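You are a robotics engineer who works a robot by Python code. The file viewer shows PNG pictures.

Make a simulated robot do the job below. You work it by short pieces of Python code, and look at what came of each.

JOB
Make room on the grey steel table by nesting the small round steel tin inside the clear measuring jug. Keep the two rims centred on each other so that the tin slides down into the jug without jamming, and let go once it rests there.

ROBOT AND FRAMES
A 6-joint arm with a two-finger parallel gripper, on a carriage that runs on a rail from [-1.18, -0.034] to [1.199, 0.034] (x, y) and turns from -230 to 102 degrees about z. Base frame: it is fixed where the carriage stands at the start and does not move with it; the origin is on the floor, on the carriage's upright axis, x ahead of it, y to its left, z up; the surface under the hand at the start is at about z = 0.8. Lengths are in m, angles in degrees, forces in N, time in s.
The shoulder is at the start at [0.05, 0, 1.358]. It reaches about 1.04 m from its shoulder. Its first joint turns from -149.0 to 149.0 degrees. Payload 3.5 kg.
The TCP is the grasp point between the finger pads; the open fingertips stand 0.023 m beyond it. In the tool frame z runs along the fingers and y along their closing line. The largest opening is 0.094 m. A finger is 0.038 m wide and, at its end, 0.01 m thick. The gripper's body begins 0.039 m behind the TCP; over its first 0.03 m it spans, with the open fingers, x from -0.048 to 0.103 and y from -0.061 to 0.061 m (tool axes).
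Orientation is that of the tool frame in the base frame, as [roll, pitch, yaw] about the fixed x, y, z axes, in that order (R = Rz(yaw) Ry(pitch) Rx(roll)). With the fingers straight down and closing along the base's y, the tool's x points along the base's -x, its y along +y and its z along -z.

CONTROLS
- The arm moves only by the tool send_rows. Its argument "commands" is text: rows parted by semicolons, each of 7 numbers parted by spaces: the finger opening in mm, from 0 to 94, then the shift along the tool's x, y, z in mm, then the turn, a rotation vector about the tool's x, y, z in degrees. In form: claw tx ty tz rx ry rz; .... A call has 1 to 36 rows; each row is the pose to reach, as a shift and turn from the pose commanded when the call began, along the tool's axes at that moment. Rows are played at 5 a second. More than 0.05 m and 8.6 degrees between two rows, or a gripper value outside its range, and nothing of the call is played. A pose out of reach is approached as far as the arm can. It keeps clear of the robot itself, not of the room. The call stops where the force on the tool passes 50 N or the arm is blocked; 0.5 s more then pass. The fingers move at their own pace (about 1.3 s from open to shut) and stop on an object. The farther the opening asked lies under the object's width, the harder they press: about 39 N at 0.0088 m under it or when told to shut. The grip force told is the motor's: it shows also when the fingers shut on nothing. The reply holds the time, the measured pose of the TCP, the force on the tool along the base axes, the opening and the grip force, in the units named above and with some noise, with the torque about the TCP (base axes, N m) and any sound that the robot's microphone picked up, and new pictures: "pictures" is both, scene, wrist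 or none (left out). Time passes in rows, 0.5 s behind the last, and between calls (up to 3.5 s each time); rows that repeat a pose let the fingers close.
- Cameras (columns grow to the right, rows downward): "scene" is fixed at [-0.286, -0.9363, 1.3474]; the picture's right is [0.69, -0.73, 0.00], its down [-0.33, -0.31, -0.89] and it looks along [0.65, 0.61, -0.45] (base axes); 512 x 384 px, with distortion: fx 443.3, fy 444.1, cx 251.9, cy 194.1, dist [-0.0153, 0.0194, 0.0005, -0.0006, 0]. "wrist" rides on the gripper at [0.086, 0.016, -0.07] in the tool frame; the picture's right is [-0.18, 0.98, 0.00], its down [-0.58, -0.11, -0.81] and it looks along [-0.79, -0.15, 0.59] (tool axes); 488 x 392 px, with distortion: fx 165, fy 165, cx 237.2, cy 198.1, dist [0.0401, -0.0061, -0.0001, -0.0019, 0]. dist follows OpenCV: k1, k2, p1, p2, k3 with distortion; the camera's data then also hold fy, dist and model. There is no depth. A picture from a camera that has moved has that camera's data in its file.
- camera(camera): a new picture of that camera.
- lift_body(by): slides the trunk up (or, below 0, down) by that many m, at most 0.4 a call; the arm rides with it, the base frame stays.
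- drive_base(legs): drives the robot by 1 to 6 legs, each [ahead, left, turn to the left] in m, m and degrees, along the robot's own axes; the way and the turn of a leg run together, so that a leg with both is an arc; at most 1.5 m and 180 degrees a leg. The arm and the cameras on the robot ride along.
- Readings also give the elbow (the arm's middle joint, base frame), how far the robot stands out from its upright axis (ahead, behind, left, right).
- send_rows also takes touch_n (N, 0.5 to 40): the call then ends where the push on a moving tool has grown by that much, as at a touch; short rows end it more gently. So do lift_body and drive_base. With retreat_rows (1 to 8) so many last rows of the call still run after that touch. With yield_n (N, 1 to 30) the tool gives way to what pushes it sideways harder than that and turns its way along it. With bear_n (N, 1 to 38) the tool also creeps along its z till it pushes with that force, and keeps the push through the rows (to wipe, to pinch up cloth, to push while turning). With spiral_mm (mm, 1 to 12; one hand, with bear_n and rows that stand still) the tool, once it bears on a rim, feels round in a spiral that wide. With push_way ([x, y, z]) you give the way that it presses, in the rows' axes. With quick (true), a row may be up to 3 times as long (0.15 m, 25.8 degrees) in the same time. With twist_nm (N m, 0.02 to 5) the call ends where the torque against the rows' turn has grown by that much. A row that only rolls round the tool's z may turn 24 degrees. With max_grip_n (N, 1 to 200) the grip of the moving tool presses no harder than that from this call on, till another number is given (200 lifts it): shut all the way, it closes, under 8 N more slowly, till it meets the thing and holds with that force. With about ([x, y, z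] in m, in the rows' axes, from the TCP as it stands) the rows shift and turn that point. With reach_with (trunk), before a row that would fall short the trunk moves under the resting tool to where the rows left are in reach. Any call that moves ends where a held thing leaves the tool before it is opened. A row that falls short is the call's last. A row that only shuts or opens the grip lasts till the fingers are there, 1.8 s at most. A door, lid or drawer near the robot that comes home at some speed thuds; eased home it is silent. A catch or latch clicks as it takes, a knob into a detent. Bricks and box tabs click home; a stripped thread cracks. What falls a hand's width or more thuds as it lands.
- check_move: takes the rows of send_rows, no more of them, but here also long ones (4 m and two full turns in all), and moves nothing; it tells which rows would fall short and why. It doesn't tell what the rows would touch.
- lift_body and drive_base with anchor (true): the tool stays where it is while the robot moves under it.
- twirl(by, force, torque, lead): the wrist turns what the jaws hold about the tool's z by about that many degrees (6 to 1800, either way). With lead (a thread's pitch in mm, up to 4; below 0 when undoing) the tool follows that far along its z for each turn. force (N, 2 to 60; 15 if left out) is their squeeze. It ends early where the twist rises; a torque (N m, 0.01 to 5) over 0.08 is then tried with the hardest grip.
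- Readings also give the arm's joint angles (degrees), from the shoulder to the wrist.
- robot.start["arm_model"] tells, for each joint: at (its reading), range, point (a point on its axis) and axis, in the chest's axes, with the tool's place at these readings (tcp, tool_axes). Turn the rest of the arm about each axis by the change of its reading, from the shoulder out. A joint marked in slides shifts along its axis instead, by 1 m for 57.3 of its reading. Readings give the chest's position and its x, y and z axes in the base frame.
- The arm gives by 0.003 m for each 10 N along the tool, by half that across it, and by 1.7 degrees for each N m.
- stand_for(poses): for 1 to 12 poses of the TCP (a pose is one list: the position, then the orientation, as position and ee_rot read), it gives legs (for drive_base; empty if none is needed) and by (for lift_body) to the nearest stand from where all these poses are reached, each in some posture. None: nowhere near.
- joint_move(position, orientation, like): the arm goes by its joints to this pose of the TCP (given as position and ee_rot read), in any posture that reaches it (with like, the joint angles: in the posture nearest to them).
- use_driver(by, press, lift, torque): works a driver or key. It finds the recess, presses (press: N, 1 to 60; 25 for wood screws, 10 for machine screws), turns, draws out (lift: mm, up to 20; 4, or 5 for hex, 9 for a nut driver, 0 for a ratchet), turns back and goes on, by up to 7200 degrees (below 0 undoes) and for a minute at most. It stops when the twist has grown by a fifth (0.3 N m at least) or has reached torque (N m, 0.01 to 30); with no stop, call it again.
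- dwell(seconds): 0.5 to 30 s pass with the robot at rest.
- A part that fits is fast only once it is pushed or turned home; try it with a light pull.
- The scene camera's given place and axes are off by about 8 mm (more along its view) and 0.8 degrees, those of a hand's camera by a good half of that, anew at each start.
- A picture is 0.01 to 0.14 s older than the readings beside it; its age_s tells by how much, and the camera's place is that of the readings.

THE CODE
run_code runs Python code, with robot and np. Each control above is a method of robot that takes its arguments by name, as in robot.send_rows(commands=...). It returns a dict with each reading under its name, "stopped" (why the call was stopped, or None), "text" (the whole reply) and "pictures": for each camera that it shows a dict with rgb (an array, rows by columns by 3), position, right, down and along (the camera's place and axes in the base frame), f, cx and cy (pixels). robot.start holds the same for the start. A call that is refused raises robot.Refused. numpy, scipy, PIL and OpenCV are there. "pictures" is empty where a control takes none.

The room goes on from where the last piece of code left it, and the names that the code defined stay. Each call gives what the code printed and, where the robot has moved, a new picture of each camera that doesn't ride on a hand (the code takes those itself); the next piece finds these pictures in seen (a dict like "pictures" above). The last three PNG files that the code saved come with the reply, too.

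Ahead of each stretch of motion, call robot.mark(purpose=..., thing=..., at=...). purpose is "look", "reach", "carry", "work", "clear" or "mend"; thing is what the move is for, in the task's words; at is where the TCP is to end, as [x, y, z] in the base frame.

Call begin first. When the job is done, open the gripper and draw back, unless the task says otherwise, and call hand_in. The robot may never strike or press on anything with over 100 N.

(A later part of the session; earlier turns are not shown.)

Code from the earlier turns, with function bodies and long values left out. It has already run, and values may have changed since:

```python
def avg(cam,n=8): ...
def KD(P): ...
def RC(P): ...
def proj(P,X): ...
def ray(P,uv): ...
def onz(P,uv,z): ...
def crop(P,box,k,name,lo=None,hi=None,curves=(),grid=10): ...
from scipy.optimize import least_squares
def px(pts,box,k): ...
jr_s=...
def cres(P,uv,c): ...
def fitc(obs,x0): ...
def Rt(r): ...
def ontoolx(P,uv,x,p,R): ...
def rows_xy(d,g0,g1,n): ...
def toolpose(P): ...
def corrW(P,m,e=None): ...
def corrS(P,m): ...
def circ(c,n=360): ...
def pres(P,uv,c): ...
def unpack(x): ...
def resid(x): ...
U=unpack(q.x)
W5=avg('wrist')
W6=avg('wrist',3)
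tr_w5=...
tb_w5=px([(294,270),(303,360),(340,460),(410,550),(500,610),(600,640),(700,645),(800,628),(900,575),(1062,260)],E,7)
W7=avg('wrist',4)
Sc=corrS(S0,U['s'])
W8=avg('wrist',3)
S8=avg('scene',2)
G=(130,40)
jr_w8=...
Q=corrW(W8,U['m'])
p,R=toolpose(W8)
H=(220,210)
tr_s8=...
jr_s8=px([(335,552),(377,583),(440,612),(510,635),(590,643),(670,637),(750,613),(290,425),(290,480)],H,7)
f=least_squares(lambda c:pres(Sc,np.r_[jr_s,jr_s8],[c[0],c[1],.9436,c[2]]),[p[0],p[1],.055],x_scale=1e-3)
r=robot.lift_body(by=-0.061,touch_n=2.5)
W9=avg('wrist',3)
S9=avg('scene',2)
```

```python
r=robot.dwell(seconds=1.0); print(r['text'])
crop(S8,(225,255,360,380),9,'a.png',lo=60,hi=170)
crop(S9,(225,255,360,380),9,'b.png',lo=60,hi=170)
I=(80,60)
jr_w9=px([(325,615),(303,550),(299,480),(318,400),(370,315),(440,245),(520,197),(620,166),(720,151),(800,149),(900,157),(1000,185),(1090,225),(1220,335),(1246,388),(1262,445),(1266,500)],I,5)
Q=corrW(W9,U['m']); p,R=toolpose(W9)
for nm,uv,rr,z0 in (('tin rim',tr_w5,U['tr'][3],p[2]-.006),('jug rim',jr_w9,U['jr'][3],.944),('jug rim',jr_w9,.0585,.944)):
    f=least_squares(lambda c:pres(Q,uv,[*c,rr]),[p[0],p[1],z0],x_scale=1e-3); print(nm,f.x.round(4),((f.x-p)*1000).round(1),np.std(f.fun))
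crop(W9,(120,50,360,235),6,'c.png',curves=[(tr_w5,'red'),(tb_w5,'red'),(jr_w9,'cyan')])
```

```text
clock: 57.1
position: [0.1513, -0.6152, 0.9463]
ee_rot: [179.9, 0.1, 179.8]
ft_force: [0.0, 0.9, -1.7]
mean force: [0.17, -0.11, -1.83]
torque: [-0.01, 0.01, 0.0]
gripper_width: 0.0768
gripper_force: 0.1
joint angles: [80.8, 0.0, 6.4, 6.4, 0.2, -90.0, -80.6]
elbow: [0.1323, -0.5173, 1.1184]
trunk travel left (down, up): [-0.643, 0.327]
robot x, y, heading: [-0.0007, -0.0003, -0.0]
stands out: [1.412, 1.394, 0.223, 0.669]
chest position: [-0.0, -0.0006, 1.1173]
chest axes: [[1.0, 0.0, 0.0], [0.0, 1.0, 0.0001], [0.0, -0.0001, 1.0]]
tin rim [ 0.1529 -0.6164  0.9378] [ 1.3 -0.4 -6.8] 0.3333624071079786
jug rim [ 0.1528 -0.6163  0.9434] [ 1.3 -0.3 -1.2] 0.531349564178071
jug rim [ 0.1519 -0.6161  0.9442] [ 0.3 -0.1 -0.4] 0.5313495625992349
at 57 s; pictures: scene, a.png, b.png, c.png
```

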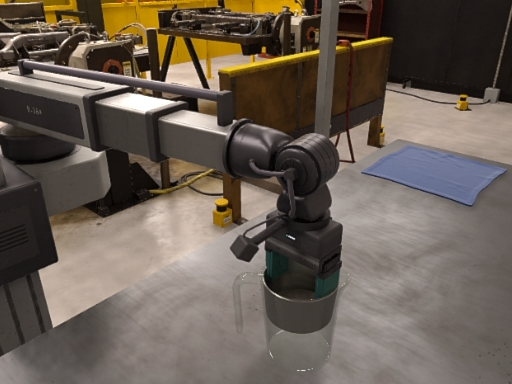

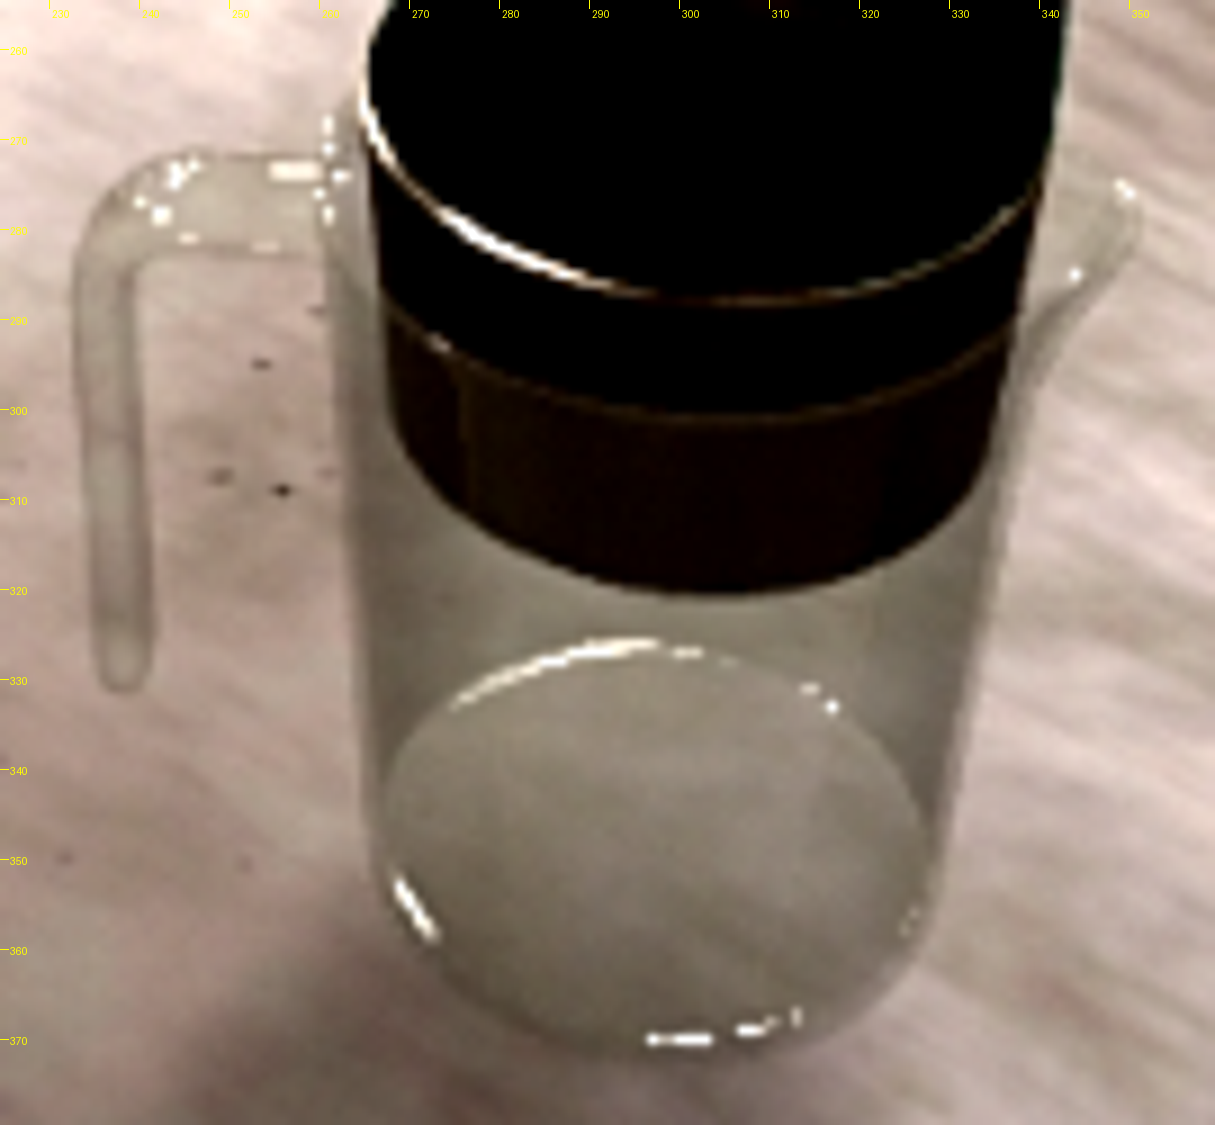

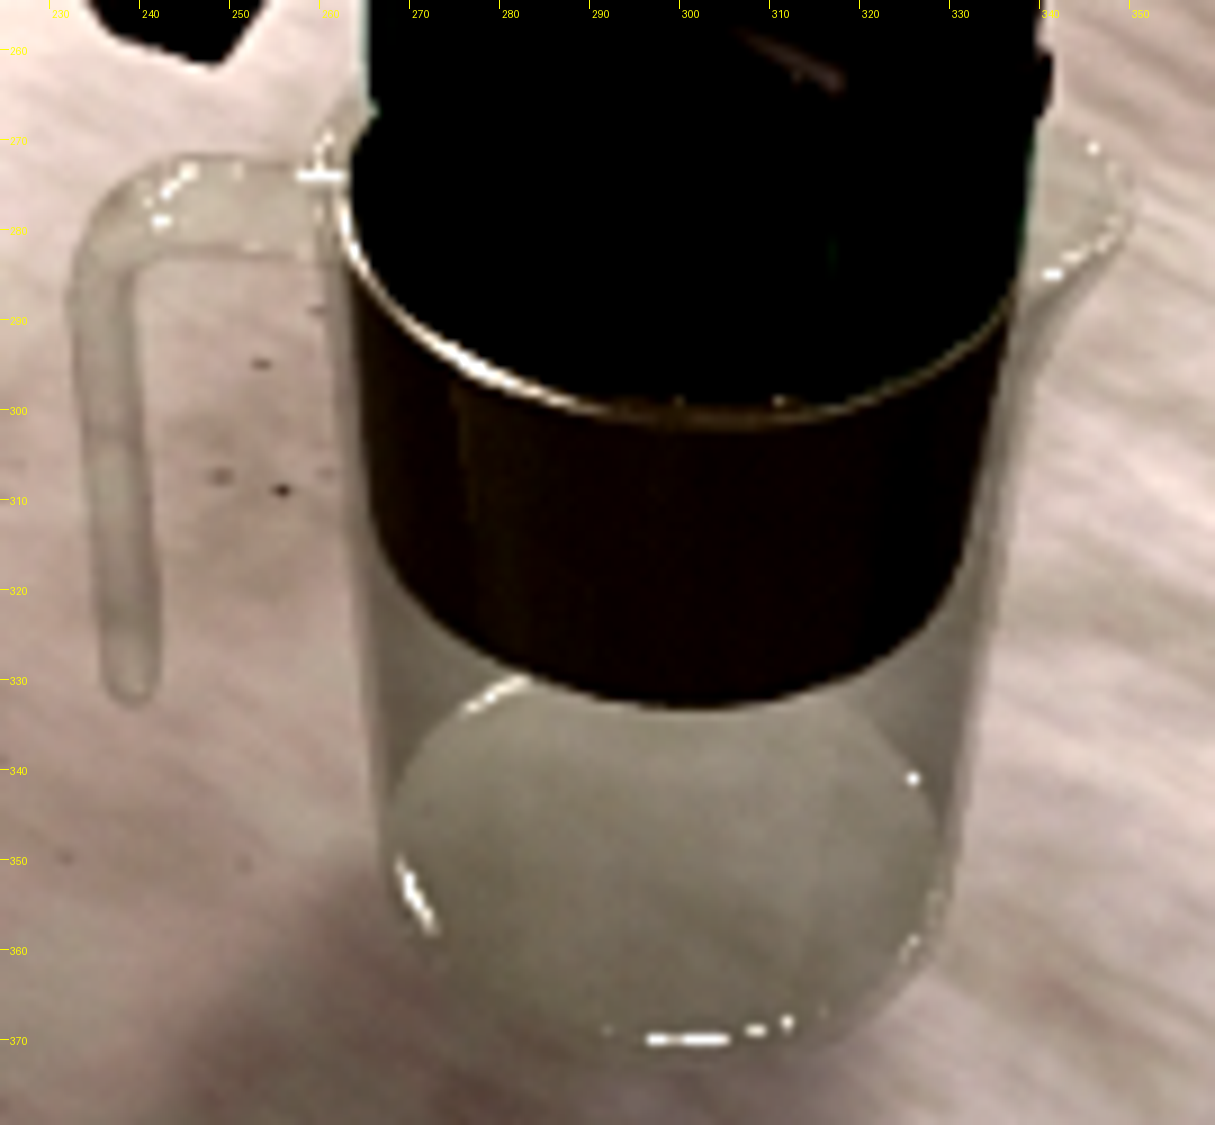

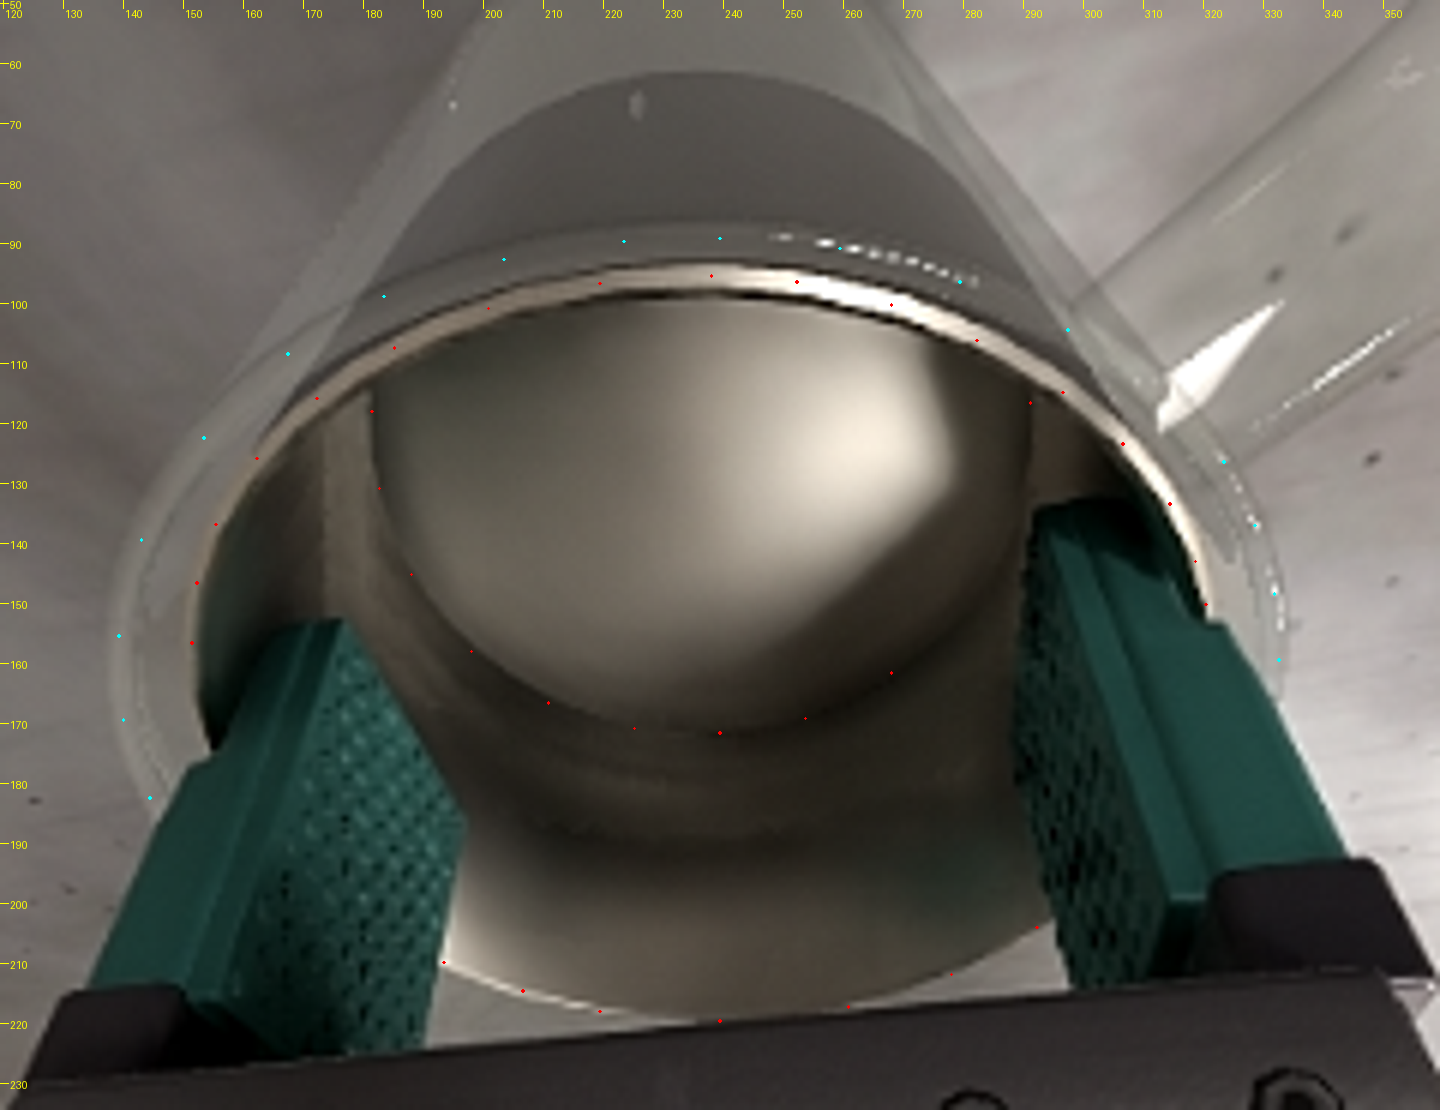

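```python
from scipy.ndimage import map_coordinates, gaussian_filter
def shift(Pa,Pb,box,mask=None):
    x0,y0,x1,y1=box
    a=gaussian_filter(Pa['rgb'].mean(2),.7); b=gaussian_filter(Pb['rgb'].mean(2),.7)
    yy,xx=np.mgrid[y0:y1,x0:x1]
    f=least_squares(lambda c:(map_coordinates(b,[yy+c[1],xx+c[0]],order=3)*c[2]+c[3]-a[y0:y1,x0:x1]).ravel(),[0.01,0.01,1,0],diff_step=None)
    return f.x[:2].round(2)
def prof(P,x0,x1,y0,y1): return P['rgb'][y0:y1,x0:x1].mean((1,2)).round(0)
for nm,P in (('W5',W5),('W6',W6),('W7',W7),('W8',W8),('W9',W9)):
    print(nm,'screw',shift(W8,P,(272,228,292,246)),'Rfinger',shift(W8,P,(305,188,335,208)),'Lfinger',shift(W8,P,(140,205,165,222)))
for b in ((232,242,90,103),(215,221,212,224),(268,274,210,222),(198,202,96,108),(278,282,99,112)):
    print(b)
    for nm,P in (('W5',W5),('W6',W6),('W7',W7),('W8',W8),('W9',W9)): print(nm,prof(P,*b))
def profx(P,x0,x1,y0,y1): return P['rgb'][y0:y1,x0:x1].mean((0,2)).round(0)
for b in ((146,158,152,160),(176,187,116,122),(285,297,116,122)):
    print(b)
    for nm,P in (('W5',W5),('W6',W6),('W7',W7),('W8',W8),('W9',W9)): print(nm,profx(P,*b))
```

```text
W5 screw [ 0.22 -0.07] Rfinger [-0.17 -0.53] Lfinger [0.27 0.19]
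W6 screw [ 0.21 -0.11] Rfinger [-0.13 -0.46] Lfinger [0.27 0.2 ]
W7 screw [0.   0.01] Rfinger [-0.01 -0.01] Lfinger [ 0.04 -0.02]
W8 screw [-0. -0.] Rfinger [-0. -0.] Lfinger [ 0. -0.]
W9 screw [ 0.01 -0.01] Rfinger [-0.12 -0.01] Lfinger [ 0.22 -0.05]
(232, 242, 90, 103)
W5 [ 61.  62.  60.  48. 163. 197. 197. 170.  71.  41.  47.  50.  51.]
W6 [ 60.  61.  59.  47. 162. 194. 194. 167.  70.  40.  46.  49.  50.]
W7 [ 65.  65.  63.  54. 136. 161. 162. 141.  63.  62. 114. 110. 110.]
W8 [ 60.  60.  58.  49. 132. 154. 155. 133.  60.  62. 108. 107. 107.]
W9 [ 87.  88.  93.  63. 134. 159. 159. 137.  64.  67. 111. 109. 109.]
(215, 221, 212, 224)
W5 [ 89.  92.  93.  97.  97. 131. 131. 108. 112. 119.  66.  27.]
W6 [ 88.  90.  92.  95.  96. 132. 129. 106. 109. 117.  65.  27.]
W7 [ 90.  91.  91.  93.  92. 128. 106. 101. 104. 110.  66.  33.]
W8 [ 87.  89.  89.  91.  90. 133. 113. 104. 107. 112.  64.  31.]
W9 [ 90.  91.  91.  92.  92. 137. 118. 111. 111. 116.  67.  32.]
(268, 274, 210, 222)
W5 [ 70.  71.  70.  67.  77. 102. 116.  76.  24.  34.  37.  38.]
W6 [ 69.  69.  69.  67.  76.  98. 113.  74.  24.  33.  37.  37.]
W7 [ 69.  70.  70.  67.  78. 102. 117.  77.  31.  44.  48.  48.]
W8 [ 67.  67.  67.  65.  73.  91. 105.  72.  29.  41.  45.  45.]
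W9 [ 69.  70.  69.  66.  77.  95. 106.  72.  29.  42.  47.  47.]
(198, 202, 96, 108)
W5 [ 55.  55.  54.  54.  86. 109. 110. 104.  70.  51.  47.  50.]
W6 [ 55.  56.  54.  55.  87. 108. 109. 100.  69.  50.  46.  49.]
W7 [ 68.  68.  67.  68.  91. 107. 109. 101.  72.  54.  51.  55.]
W8 [ 62.  61.  60.  61.  88. 105. 107.  99.  71.  53.  52.  56.]
W9 [ 89.  90.  90.  67.  89. 109. 111. 102.  73.  56.  56.  58.]
(278, 282, 99, 112)
W5 [100. 100.  95. 117. 159. 178. 175. 140.  60.  57.  54.  54.  56.]
W6 [ 93.  90.  85. 108. 154. 173. 170. 135.  56.  53.  53.  53.  54.]
W7 [ 69.  68.  59. 106. 194. 221. 216. 163.  58.  49.  48.  49.  50.]
W8 [ 67.  65.  58. 104. 176. 201. 194. 140.  51.  50.  48.  49.  49.]
W9 [ 92.  79.  59. 104. 179. 204. 197. 146.  56.  51.  50.  50.  51.]
(146, 158, 152, 160)
W5 [ 98.  98.  98.  97. 100. 102.  71.  46.  40.  41.  41.  40.]
W6 [100. 100. 100.  99. 100. 101.  72.  46.  41.  42.  43.  42.]
W7 [104. 104. 104. 103. 108. 114.  87.  61.  48.  49.  48.  46.]
W8 [109. 108. 108. 108. 109. 111.  92.  64.  49.  47.  47.  43.]
W9 [106. 104. 104. 103. 105. 111.  92.  63.  49.  48.  48.  44.]
(176, 187, 116, 122)
W5 [71. 72. 73. 76. 79. 58. 38. 45. 48. 51. 53.]
W6 [70. 72. 71. 75. 77. 56. 35. 42. 46. 49. 52.]
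W7 [81. 83. 86. 89. 92. 71. 48. 55. 58. 61. 63.]
W8 [77. 80. 82. 86. 88. 71. 46. 53. 55. 58. 61.]
W9 [80. 83. 85. 89. 91. 73. 49. 55. 58. 61. 63.]
(285, 297, 116, 122)
W5 [53. 51. 49. 46. 43. 41. 38. 47. 52. 52. 50. 51.]
W6 [52. 50. 47. 44. 41. 39. 35. 46. 51. 50. 48. 50.]
W7 [52. 50. 48. 44. 42. 39. 35. 49. 55. 55. 53. 55.]
W8 [51. 49. 47. 44. 40. 38. 35. 49. 56. 52. 50. 52.]
W9 [53. 50. 49. 45. 42. 39. 36. 52. 58. 54. 52. 54.]
at 57 s; pictures: none, as the robot has not moved
```

```python
for b in ((294,308,198,210),(292,312,165,195),(315,335,165,192),(316,340,197,209),(160,190,170,215),(142,160,190,212),(138,156,214,224)):
    print(b,[ (nm,tuple(shift(W8,P,b))) for nm,P in (('W7',W7),('W9',W9))])
for b in ((348,362,203,206),(286,300,190,194),(188,200,196,200),(120,134,222,225)):
    print(b)
    for nm,P in (('W7',W7),('W8',W8),('W9',W9)): print(nm,profx(P,*b))
Dm=dict(W9); Dm['rgb']=W9['rgb']*np.mean(W8['rgb'][240:270,200:270])/np.mean(W9['rgb'][240:270,200:270])-W8['rgb']
crop(Dm,(110,80,380,270),5,'a.png',lo=-15,hi=15)
Dm['rgb']=W7['rgb']*np.mean(W8['rgb'][240:270,200:270])/np.mean(W7['rgb'][240:270,200:270])-W8['rgb']
crop(Dm,(110,80,380,270),5,'b.png',lo=-15,hi=15)
```

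```text
Traceback (most recent call last):
  File "code22", line 3, in <module>
    print(b,[ (nm,tuple(shift(W8,P,b))) for nm,P in (('W7',W7),('W9',W9))])
                        ~~~~~^^^^^^^^
  File "code21", line 6, in shift
    yy,xx=np.mgrid[y0:y1,x0:x1]
          ~~~~~~~~^^^^^^^^^^^^^
ValueError: negative dimensions are not allowed
at 57 s; pictures: none, as the robot has not moved
```

```python
for b in ((298,308,198,210),(294,312,165,195),(316,340,197,209),(160,186,170,215),(146,160,190,212),(138,156,214,224)):
    print(b,[ (nm,shift(W8,P,(b[0],b[2],b[1],b[3])).tolist()) for nm,P in (('W7',W7),('W9',W9))])
for b in ((348,362,203,206),(286,300,190,194),(188,200,196,200),(120,134,222,225)):
    print(b)
    for nm,P in (('W7',W7),('W8',W8),('W9',W9)): print(nm,profx(P,*b))
Dm=dict(W9); Dm['rgb']=W9['rgb']*np.mean(W8['rgb'][240:270,200:270])/np.mean(W9['rgb'][240:270,200:270])-W8['rgb']
crop(Dm,(110,80,380,270),5,'a.png',lo=-15,hi=15)
Dm['rgb']=W7['rgb']*np.mean(W8['rgb'][240:270,200:270])/np.mean(W7['rgb'][240:270,200:270])-W8['rgb']
crop(Dm,(110,80,380,270),5,'b.png',lo=-15,hi=15)
```

```text
(298, 308, 198, 210) [('W7', [0.02, 0.03]), ('W9', [-0.11, -0.23])]
(294, 312, 165, 195) [('W7', [-0.01, 0.05]), ('W9', [-0.26, -0.17])]
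(316, 340, 197, 209) [('W7', [-0.05, -0.04]), ('W9', [-0.2, -0.02])]
(160, 186, 170, 215) [('W7', [-0.02, 0.03]), ('W9', [0.13, -0.09])]
(146, 160, 190, 212) [('W7', [0.1, -0.13]), ('W9', [0.36, -0.41])]
(138, 156, 214, 224) [('W7', [0.03, -0.08]), ('W9', [0.11, -0.08])]
(348, 362, 203, 206)
W7 [ 38.  38.  39.  39.  40.  41.  50. 114. 188. 197. 194. 194. 194. 194.]
W8 [ 35.  35.  35.  36.  36.  37.  45. 108. 183. 192. 189. 189. 190. 192.]
W9 [ 36.  37.  37.  37.  37.  36.  55. 140. 195. 196. 194. 194. 194. 196.]
(286, 300, 190, 194)
W7 [46. 46. 46. 45. 45. 45. 44. 32. 39. 31. 36. 27. 37. 23.]
W8 [46. 45. 44. 45. 44. 45. 43. 31. 37. 30. 35. 27. 36. 23.]
W9 [46. 46. 46. 45. 44. 46. 44. 32. 35. 31. 35. 28. 34. 14.]
(188, 200, 196, 200)
W7 [ 69.  65.  60.  66.  78.  69.  68. 102. 117. 107. 102.  97.]
W8 [ 67.  62.  57.  64.  76.  66.  66.  98. 111. 102.  97.  92.]
W9 [ 69.  63.  57.  65.  75.  68.  66.  94. 113. 104.  99.  94.]
(120, 134, 222, 225)
W7 [ 99.  99. 101. 100. 101. 101.  74.  38.  37.  38.  37.  36.  37.  36.]
W8 [90. 89. 90. 91. 93. 95. 68. 34. 34. 35. 34. 33. 34. 33.]
W9 [102. 102. 103. 103. 104. 106.  80.  36.  35.  35.  35.  34.  35.  34.]
at 57 s; pictures: a.png, b.png
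```

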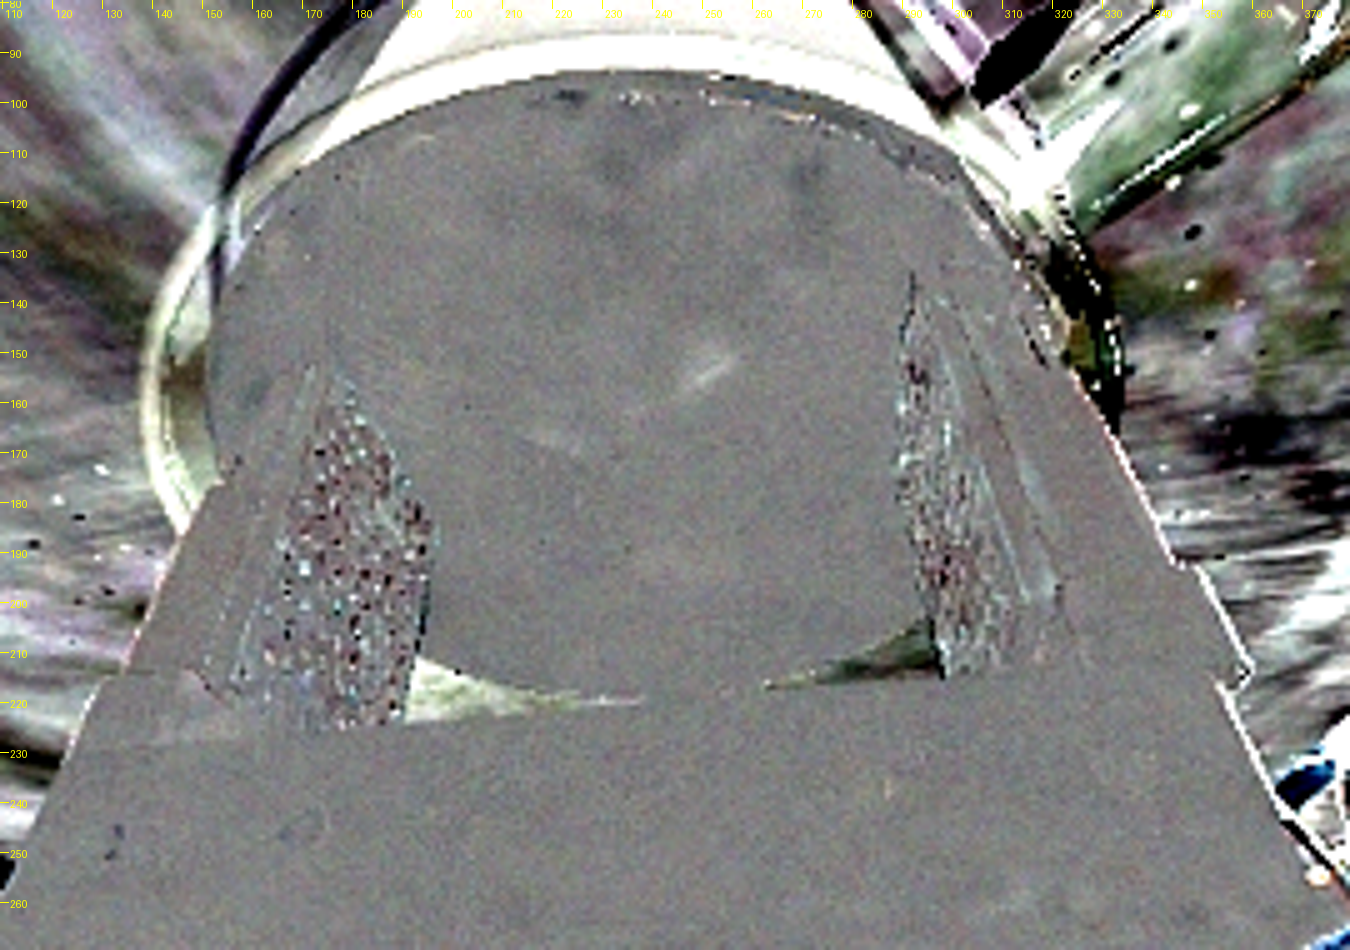

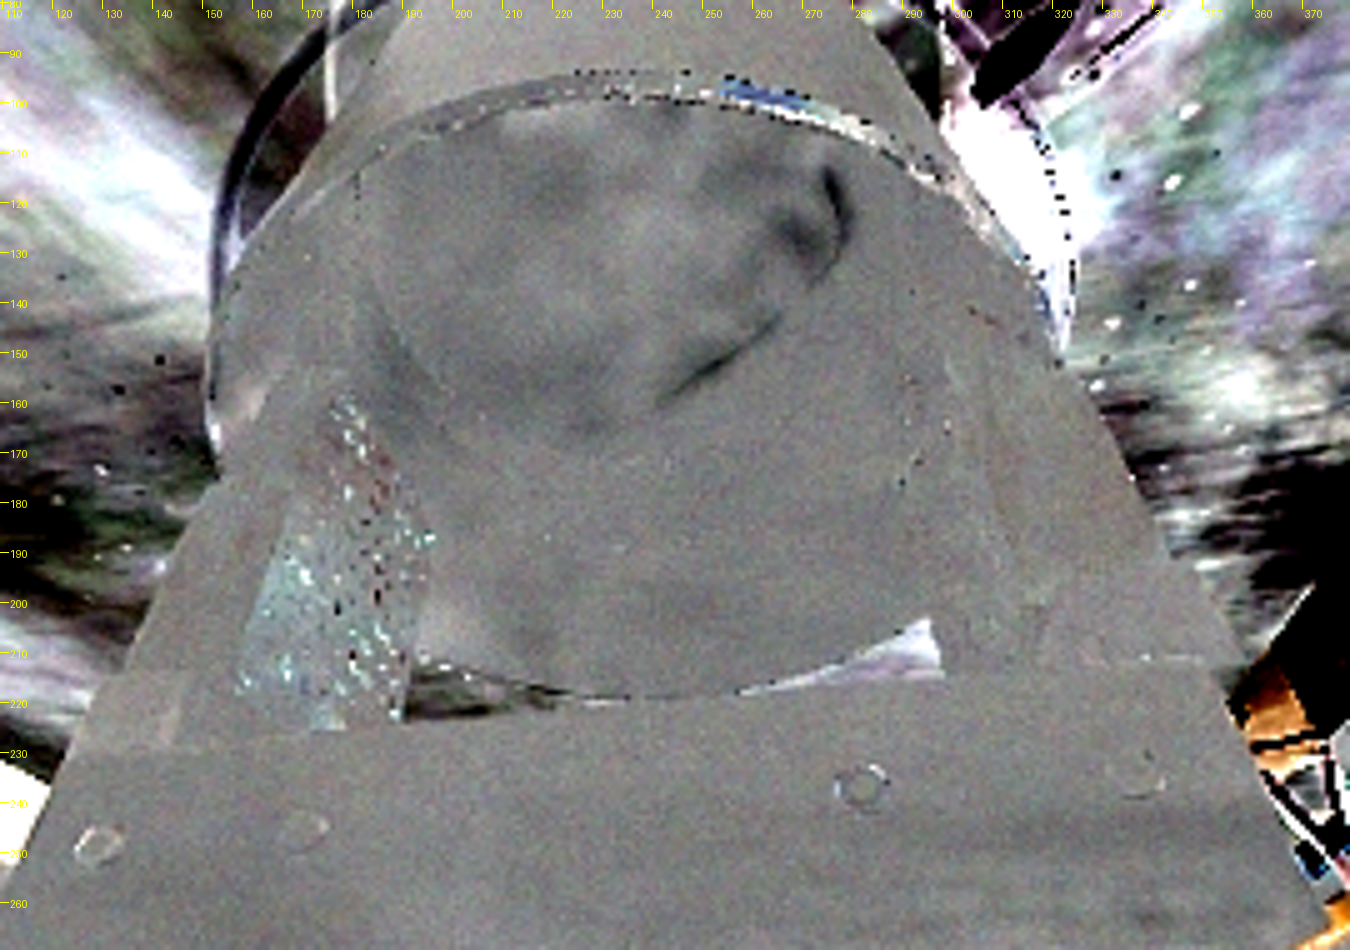

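```python
W9b=avg('wrist',3)
r=robot.send_rows(commands="84 0 0 0 0 0 0"); print(r['text'])
W10=avg('wrist',3); S10=avg('scene',2)
for b in ((298,308,198,210),(294,312,165,195),(316,340,197,209),(160,186,170,215),(146,160,190,212),(138,156,214,224)):
    print(b,[ (nm,shift(W8,P,(b[0],b[2],b[1],b[3])).tolist()) for nm,P in (('W9',W9),('W9b',W9b),('W10',W10))])
for b in ((348,362,203,206),(120,134,222,225)):
    print(b)
    for nm,P in (('W8',W8),('W9',W9),('W9b',W9b),('W10',W10)): print(nm,profx(P,*b))
def diffim(A,B,name):
    Dm=dict(A); Dm['rgb']=A['rgb']*np.mean(B['rgb'][240:270,200:270])/np.mean(A['rgb'][240:270,200:270])-B['rgb']
    crop(Dm,(110,80,380,270),5,name,lo=-15,hi=15)
diffim(W10,W8,'a.png'); diffim(W10,W9,'b.png')
```

```text
clock: 60.8
position: [0.1513, -0.6152, 0.9463]
ee_rot: [180.0, 0.1, 179.8]
ft_force: [-0.1, -1.0, -1.0]
mean force: [0.09, 0.12, -1.25]
torque: [0.06, 0.0, 0.01]
gripper_width: 0.0768
gripper_force: 0.0
joint angles: [80.8, 0.0, 6.4, 6.4, 0.2, -90.0, -80.6]
elbow: [0.1323, -0.5173, 1.1184]
joints allow a turn about the tool's z of: [250.0, -90.0]
trunk travel left (down, up): [-0.643, 0.327]
robot x, y, heading: [-0.0007, -0.0003, -0.0]
stands out: [1.412, 1.394, 0.223, 0.669]
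chest position: [-0.0, -0.0006, 1.1173]
chest axes: [[1.0, 0.0, 0.0], [0.0, 1.0, 0.0001], [0.0, -0.0001, 1.0]]
(298, 308, 198, 210) [('W9', [-0.11, -0.23]), ('W9b', [-0.09, -0.12]), ('W10', [-0.08, -0.09])]
(294, 312, 165, 195) [('W9', [-0.26, -0.17]), ('W9b', [-0.11, -0.09]), ('W10', [-0.1, -0.09])]
(316, 340, 197, 209) [('W9', [-0.2, -0.02]), ('W9b', [-0.02, -0.02]), ('W10', [-0.02, -0.02])]
(160, 186, 170, 215) [('W9', [0.13, -0.09]), ('W9b', [0.06, -0.09]), ('W10', [0.06, -0.09])]
(146, 160, 190, 212) [('W9', [0.36, -0.41]), ('W9b', [0.08, 0.05]), ('W10', [0.17, -0.22])]
(138, 156, 214, 224) [('W9', [0.11, -0.08]), ('W9b', [-0.02, -0.07]), ('W10', [0.01, -0.05])]
(348, 362, 203, 206)
W8 [ 35.  35.  35.  36.  36.  37.  45. 108. 183. 192. 189. 189. 190. 192.]
W9 [ 36.  37.  37.  37.  37.  36.  55. 140. 195. 196. 194. 194. 194. 196.]
W9b [ 38.  38.  38.  38.  39.  36.  52. 132. 199. 204. 200. 201. 201. 203.]
W10 [ 37.  36.  37.  37.  38.  35.  50. 128. 193. 198. 195. 196. 196. 197.]
(120, 134, 222, 225)
W8 [90. 89. 90. 91. 93. 95. 68. 34. 34. 35. 34. 33. 34. 33.]
W9 [102. 102. 103. 103. 104. 106.  80.  36.  35.  35.  35.  34.  35.  34.]
W9b [106. 106. 107. 107. 108. 110.  79.  35.  36.  38.  37.  35.  36.  35.]
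W10 [103. 103. 104. 104. 105. 107.  77.  34.  34.  36.  36.  34.  35.  34.]
at 63 s; pictures: scene, a.png, b.png
```

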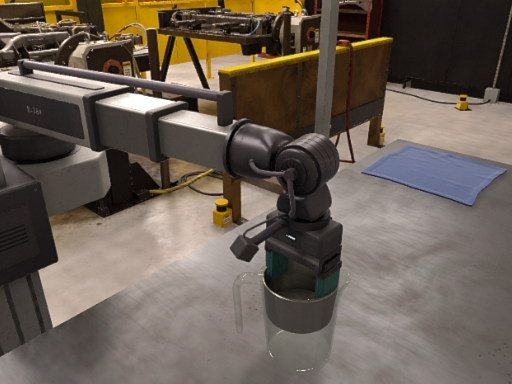

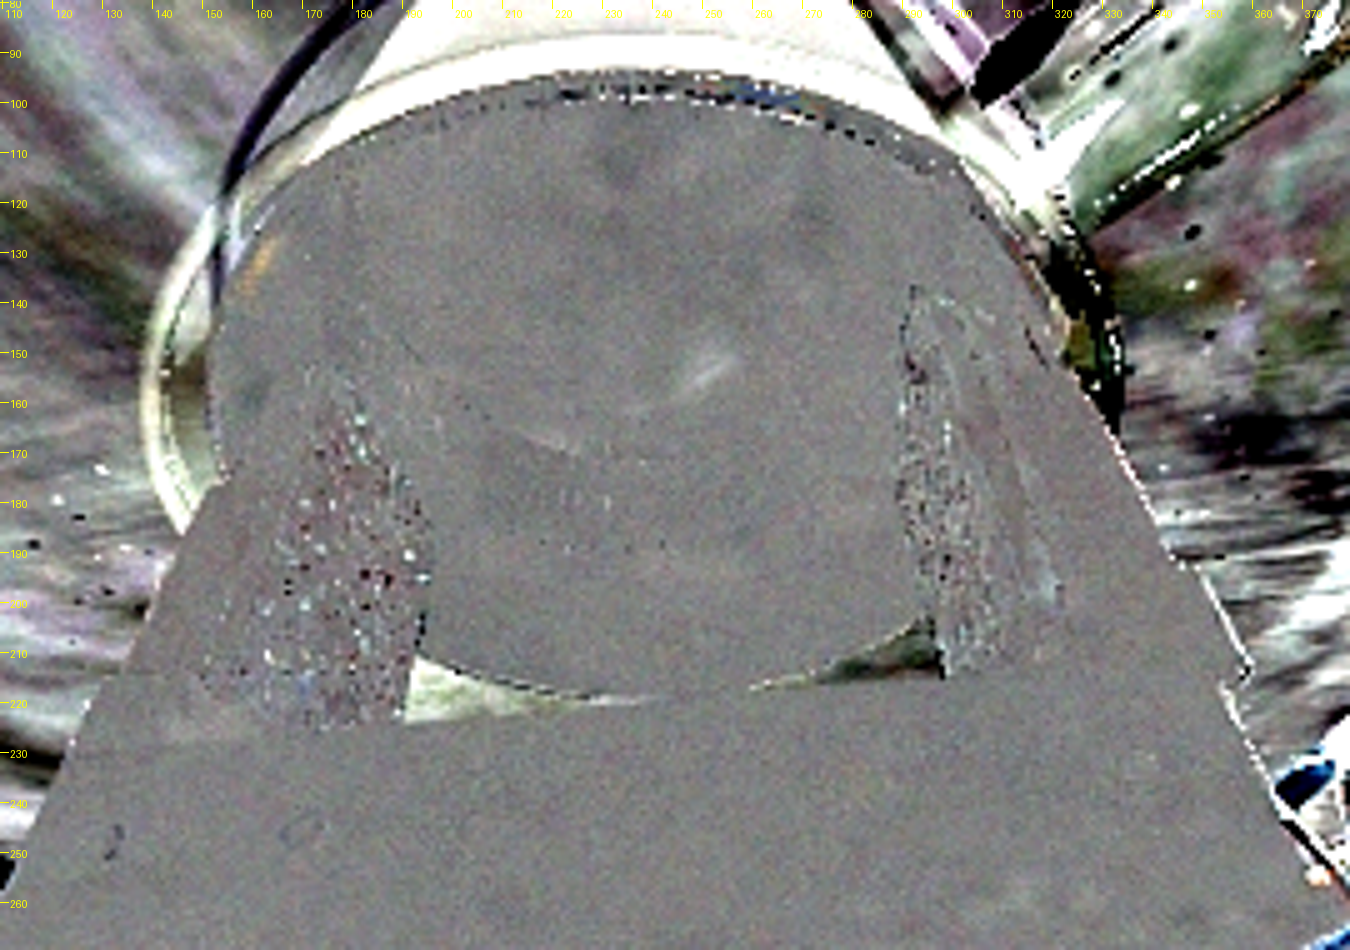

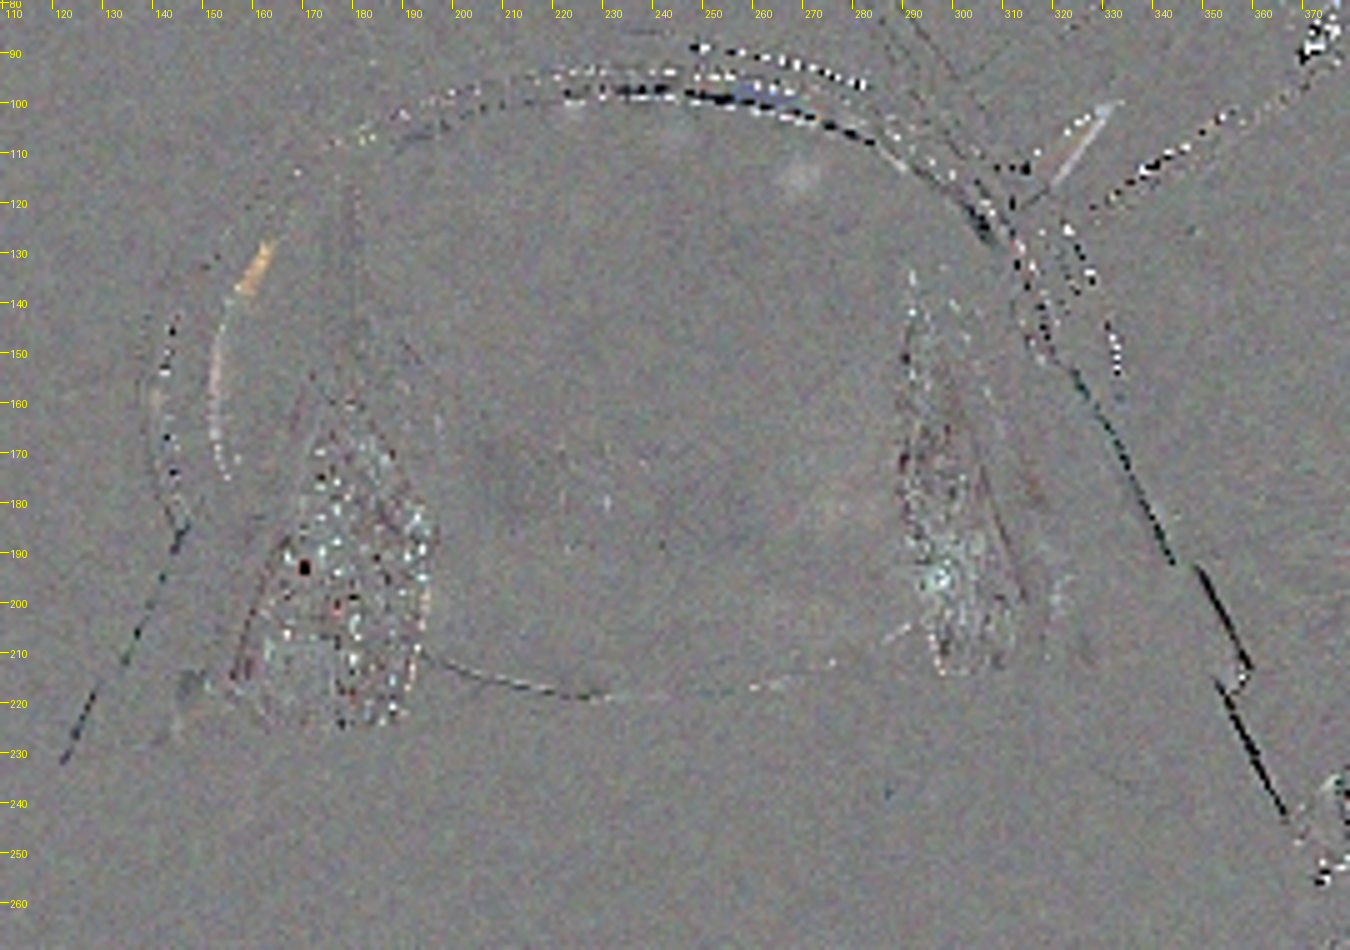

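```python
robot.mark(purpose='mend',thing='small round steel tin',at=[0.1513,-0.6155,0.951])
r=robot.lift_body(by=0.005); print(r['text'])
W11=avg('wrist',3); S11=avg('scene',2)
crop(S10,(225,255,360,380),9,'a.png',lo=60,hi=170)
crop(S11,(225,255,360,380),9,'b.png',lo=60,hi=170)
crop(W11,(120,50,360,235),6,'c.png')
```

```text
clock: 63.9
position: [0.15, -0.615, 0.9519]
ee_rot: [180.0, 0.0, 179.8]
ft_force: [0.3, -0.2, -0.8]
torque: [0.01, -0.01, -0.05]
gripper_width: 0.0768
gripper_force: 0.0
joint angles: [80.8, 0.0, 6.4, 6.4, 0.1, -90.0, -80.6]
elbow: [0.1348, -0.5175, 1.1199]
trunk travel left (down, up): [-0.648, 0.322]
robot x, y, heading: [-0.0007, -0.0003, -0.0]
stands out: [1.412, 1.393, 0.223, 0.669]
chest position: [-0.0, -0.0002, 1.1229]
chest axes: [[1.0, 0.0, 0.0], [0.0, 1.0, 0.0], [0.0, 0.0, 1.0]]
at 66 s; pictures: scene, a.png, b.png, c.png
```

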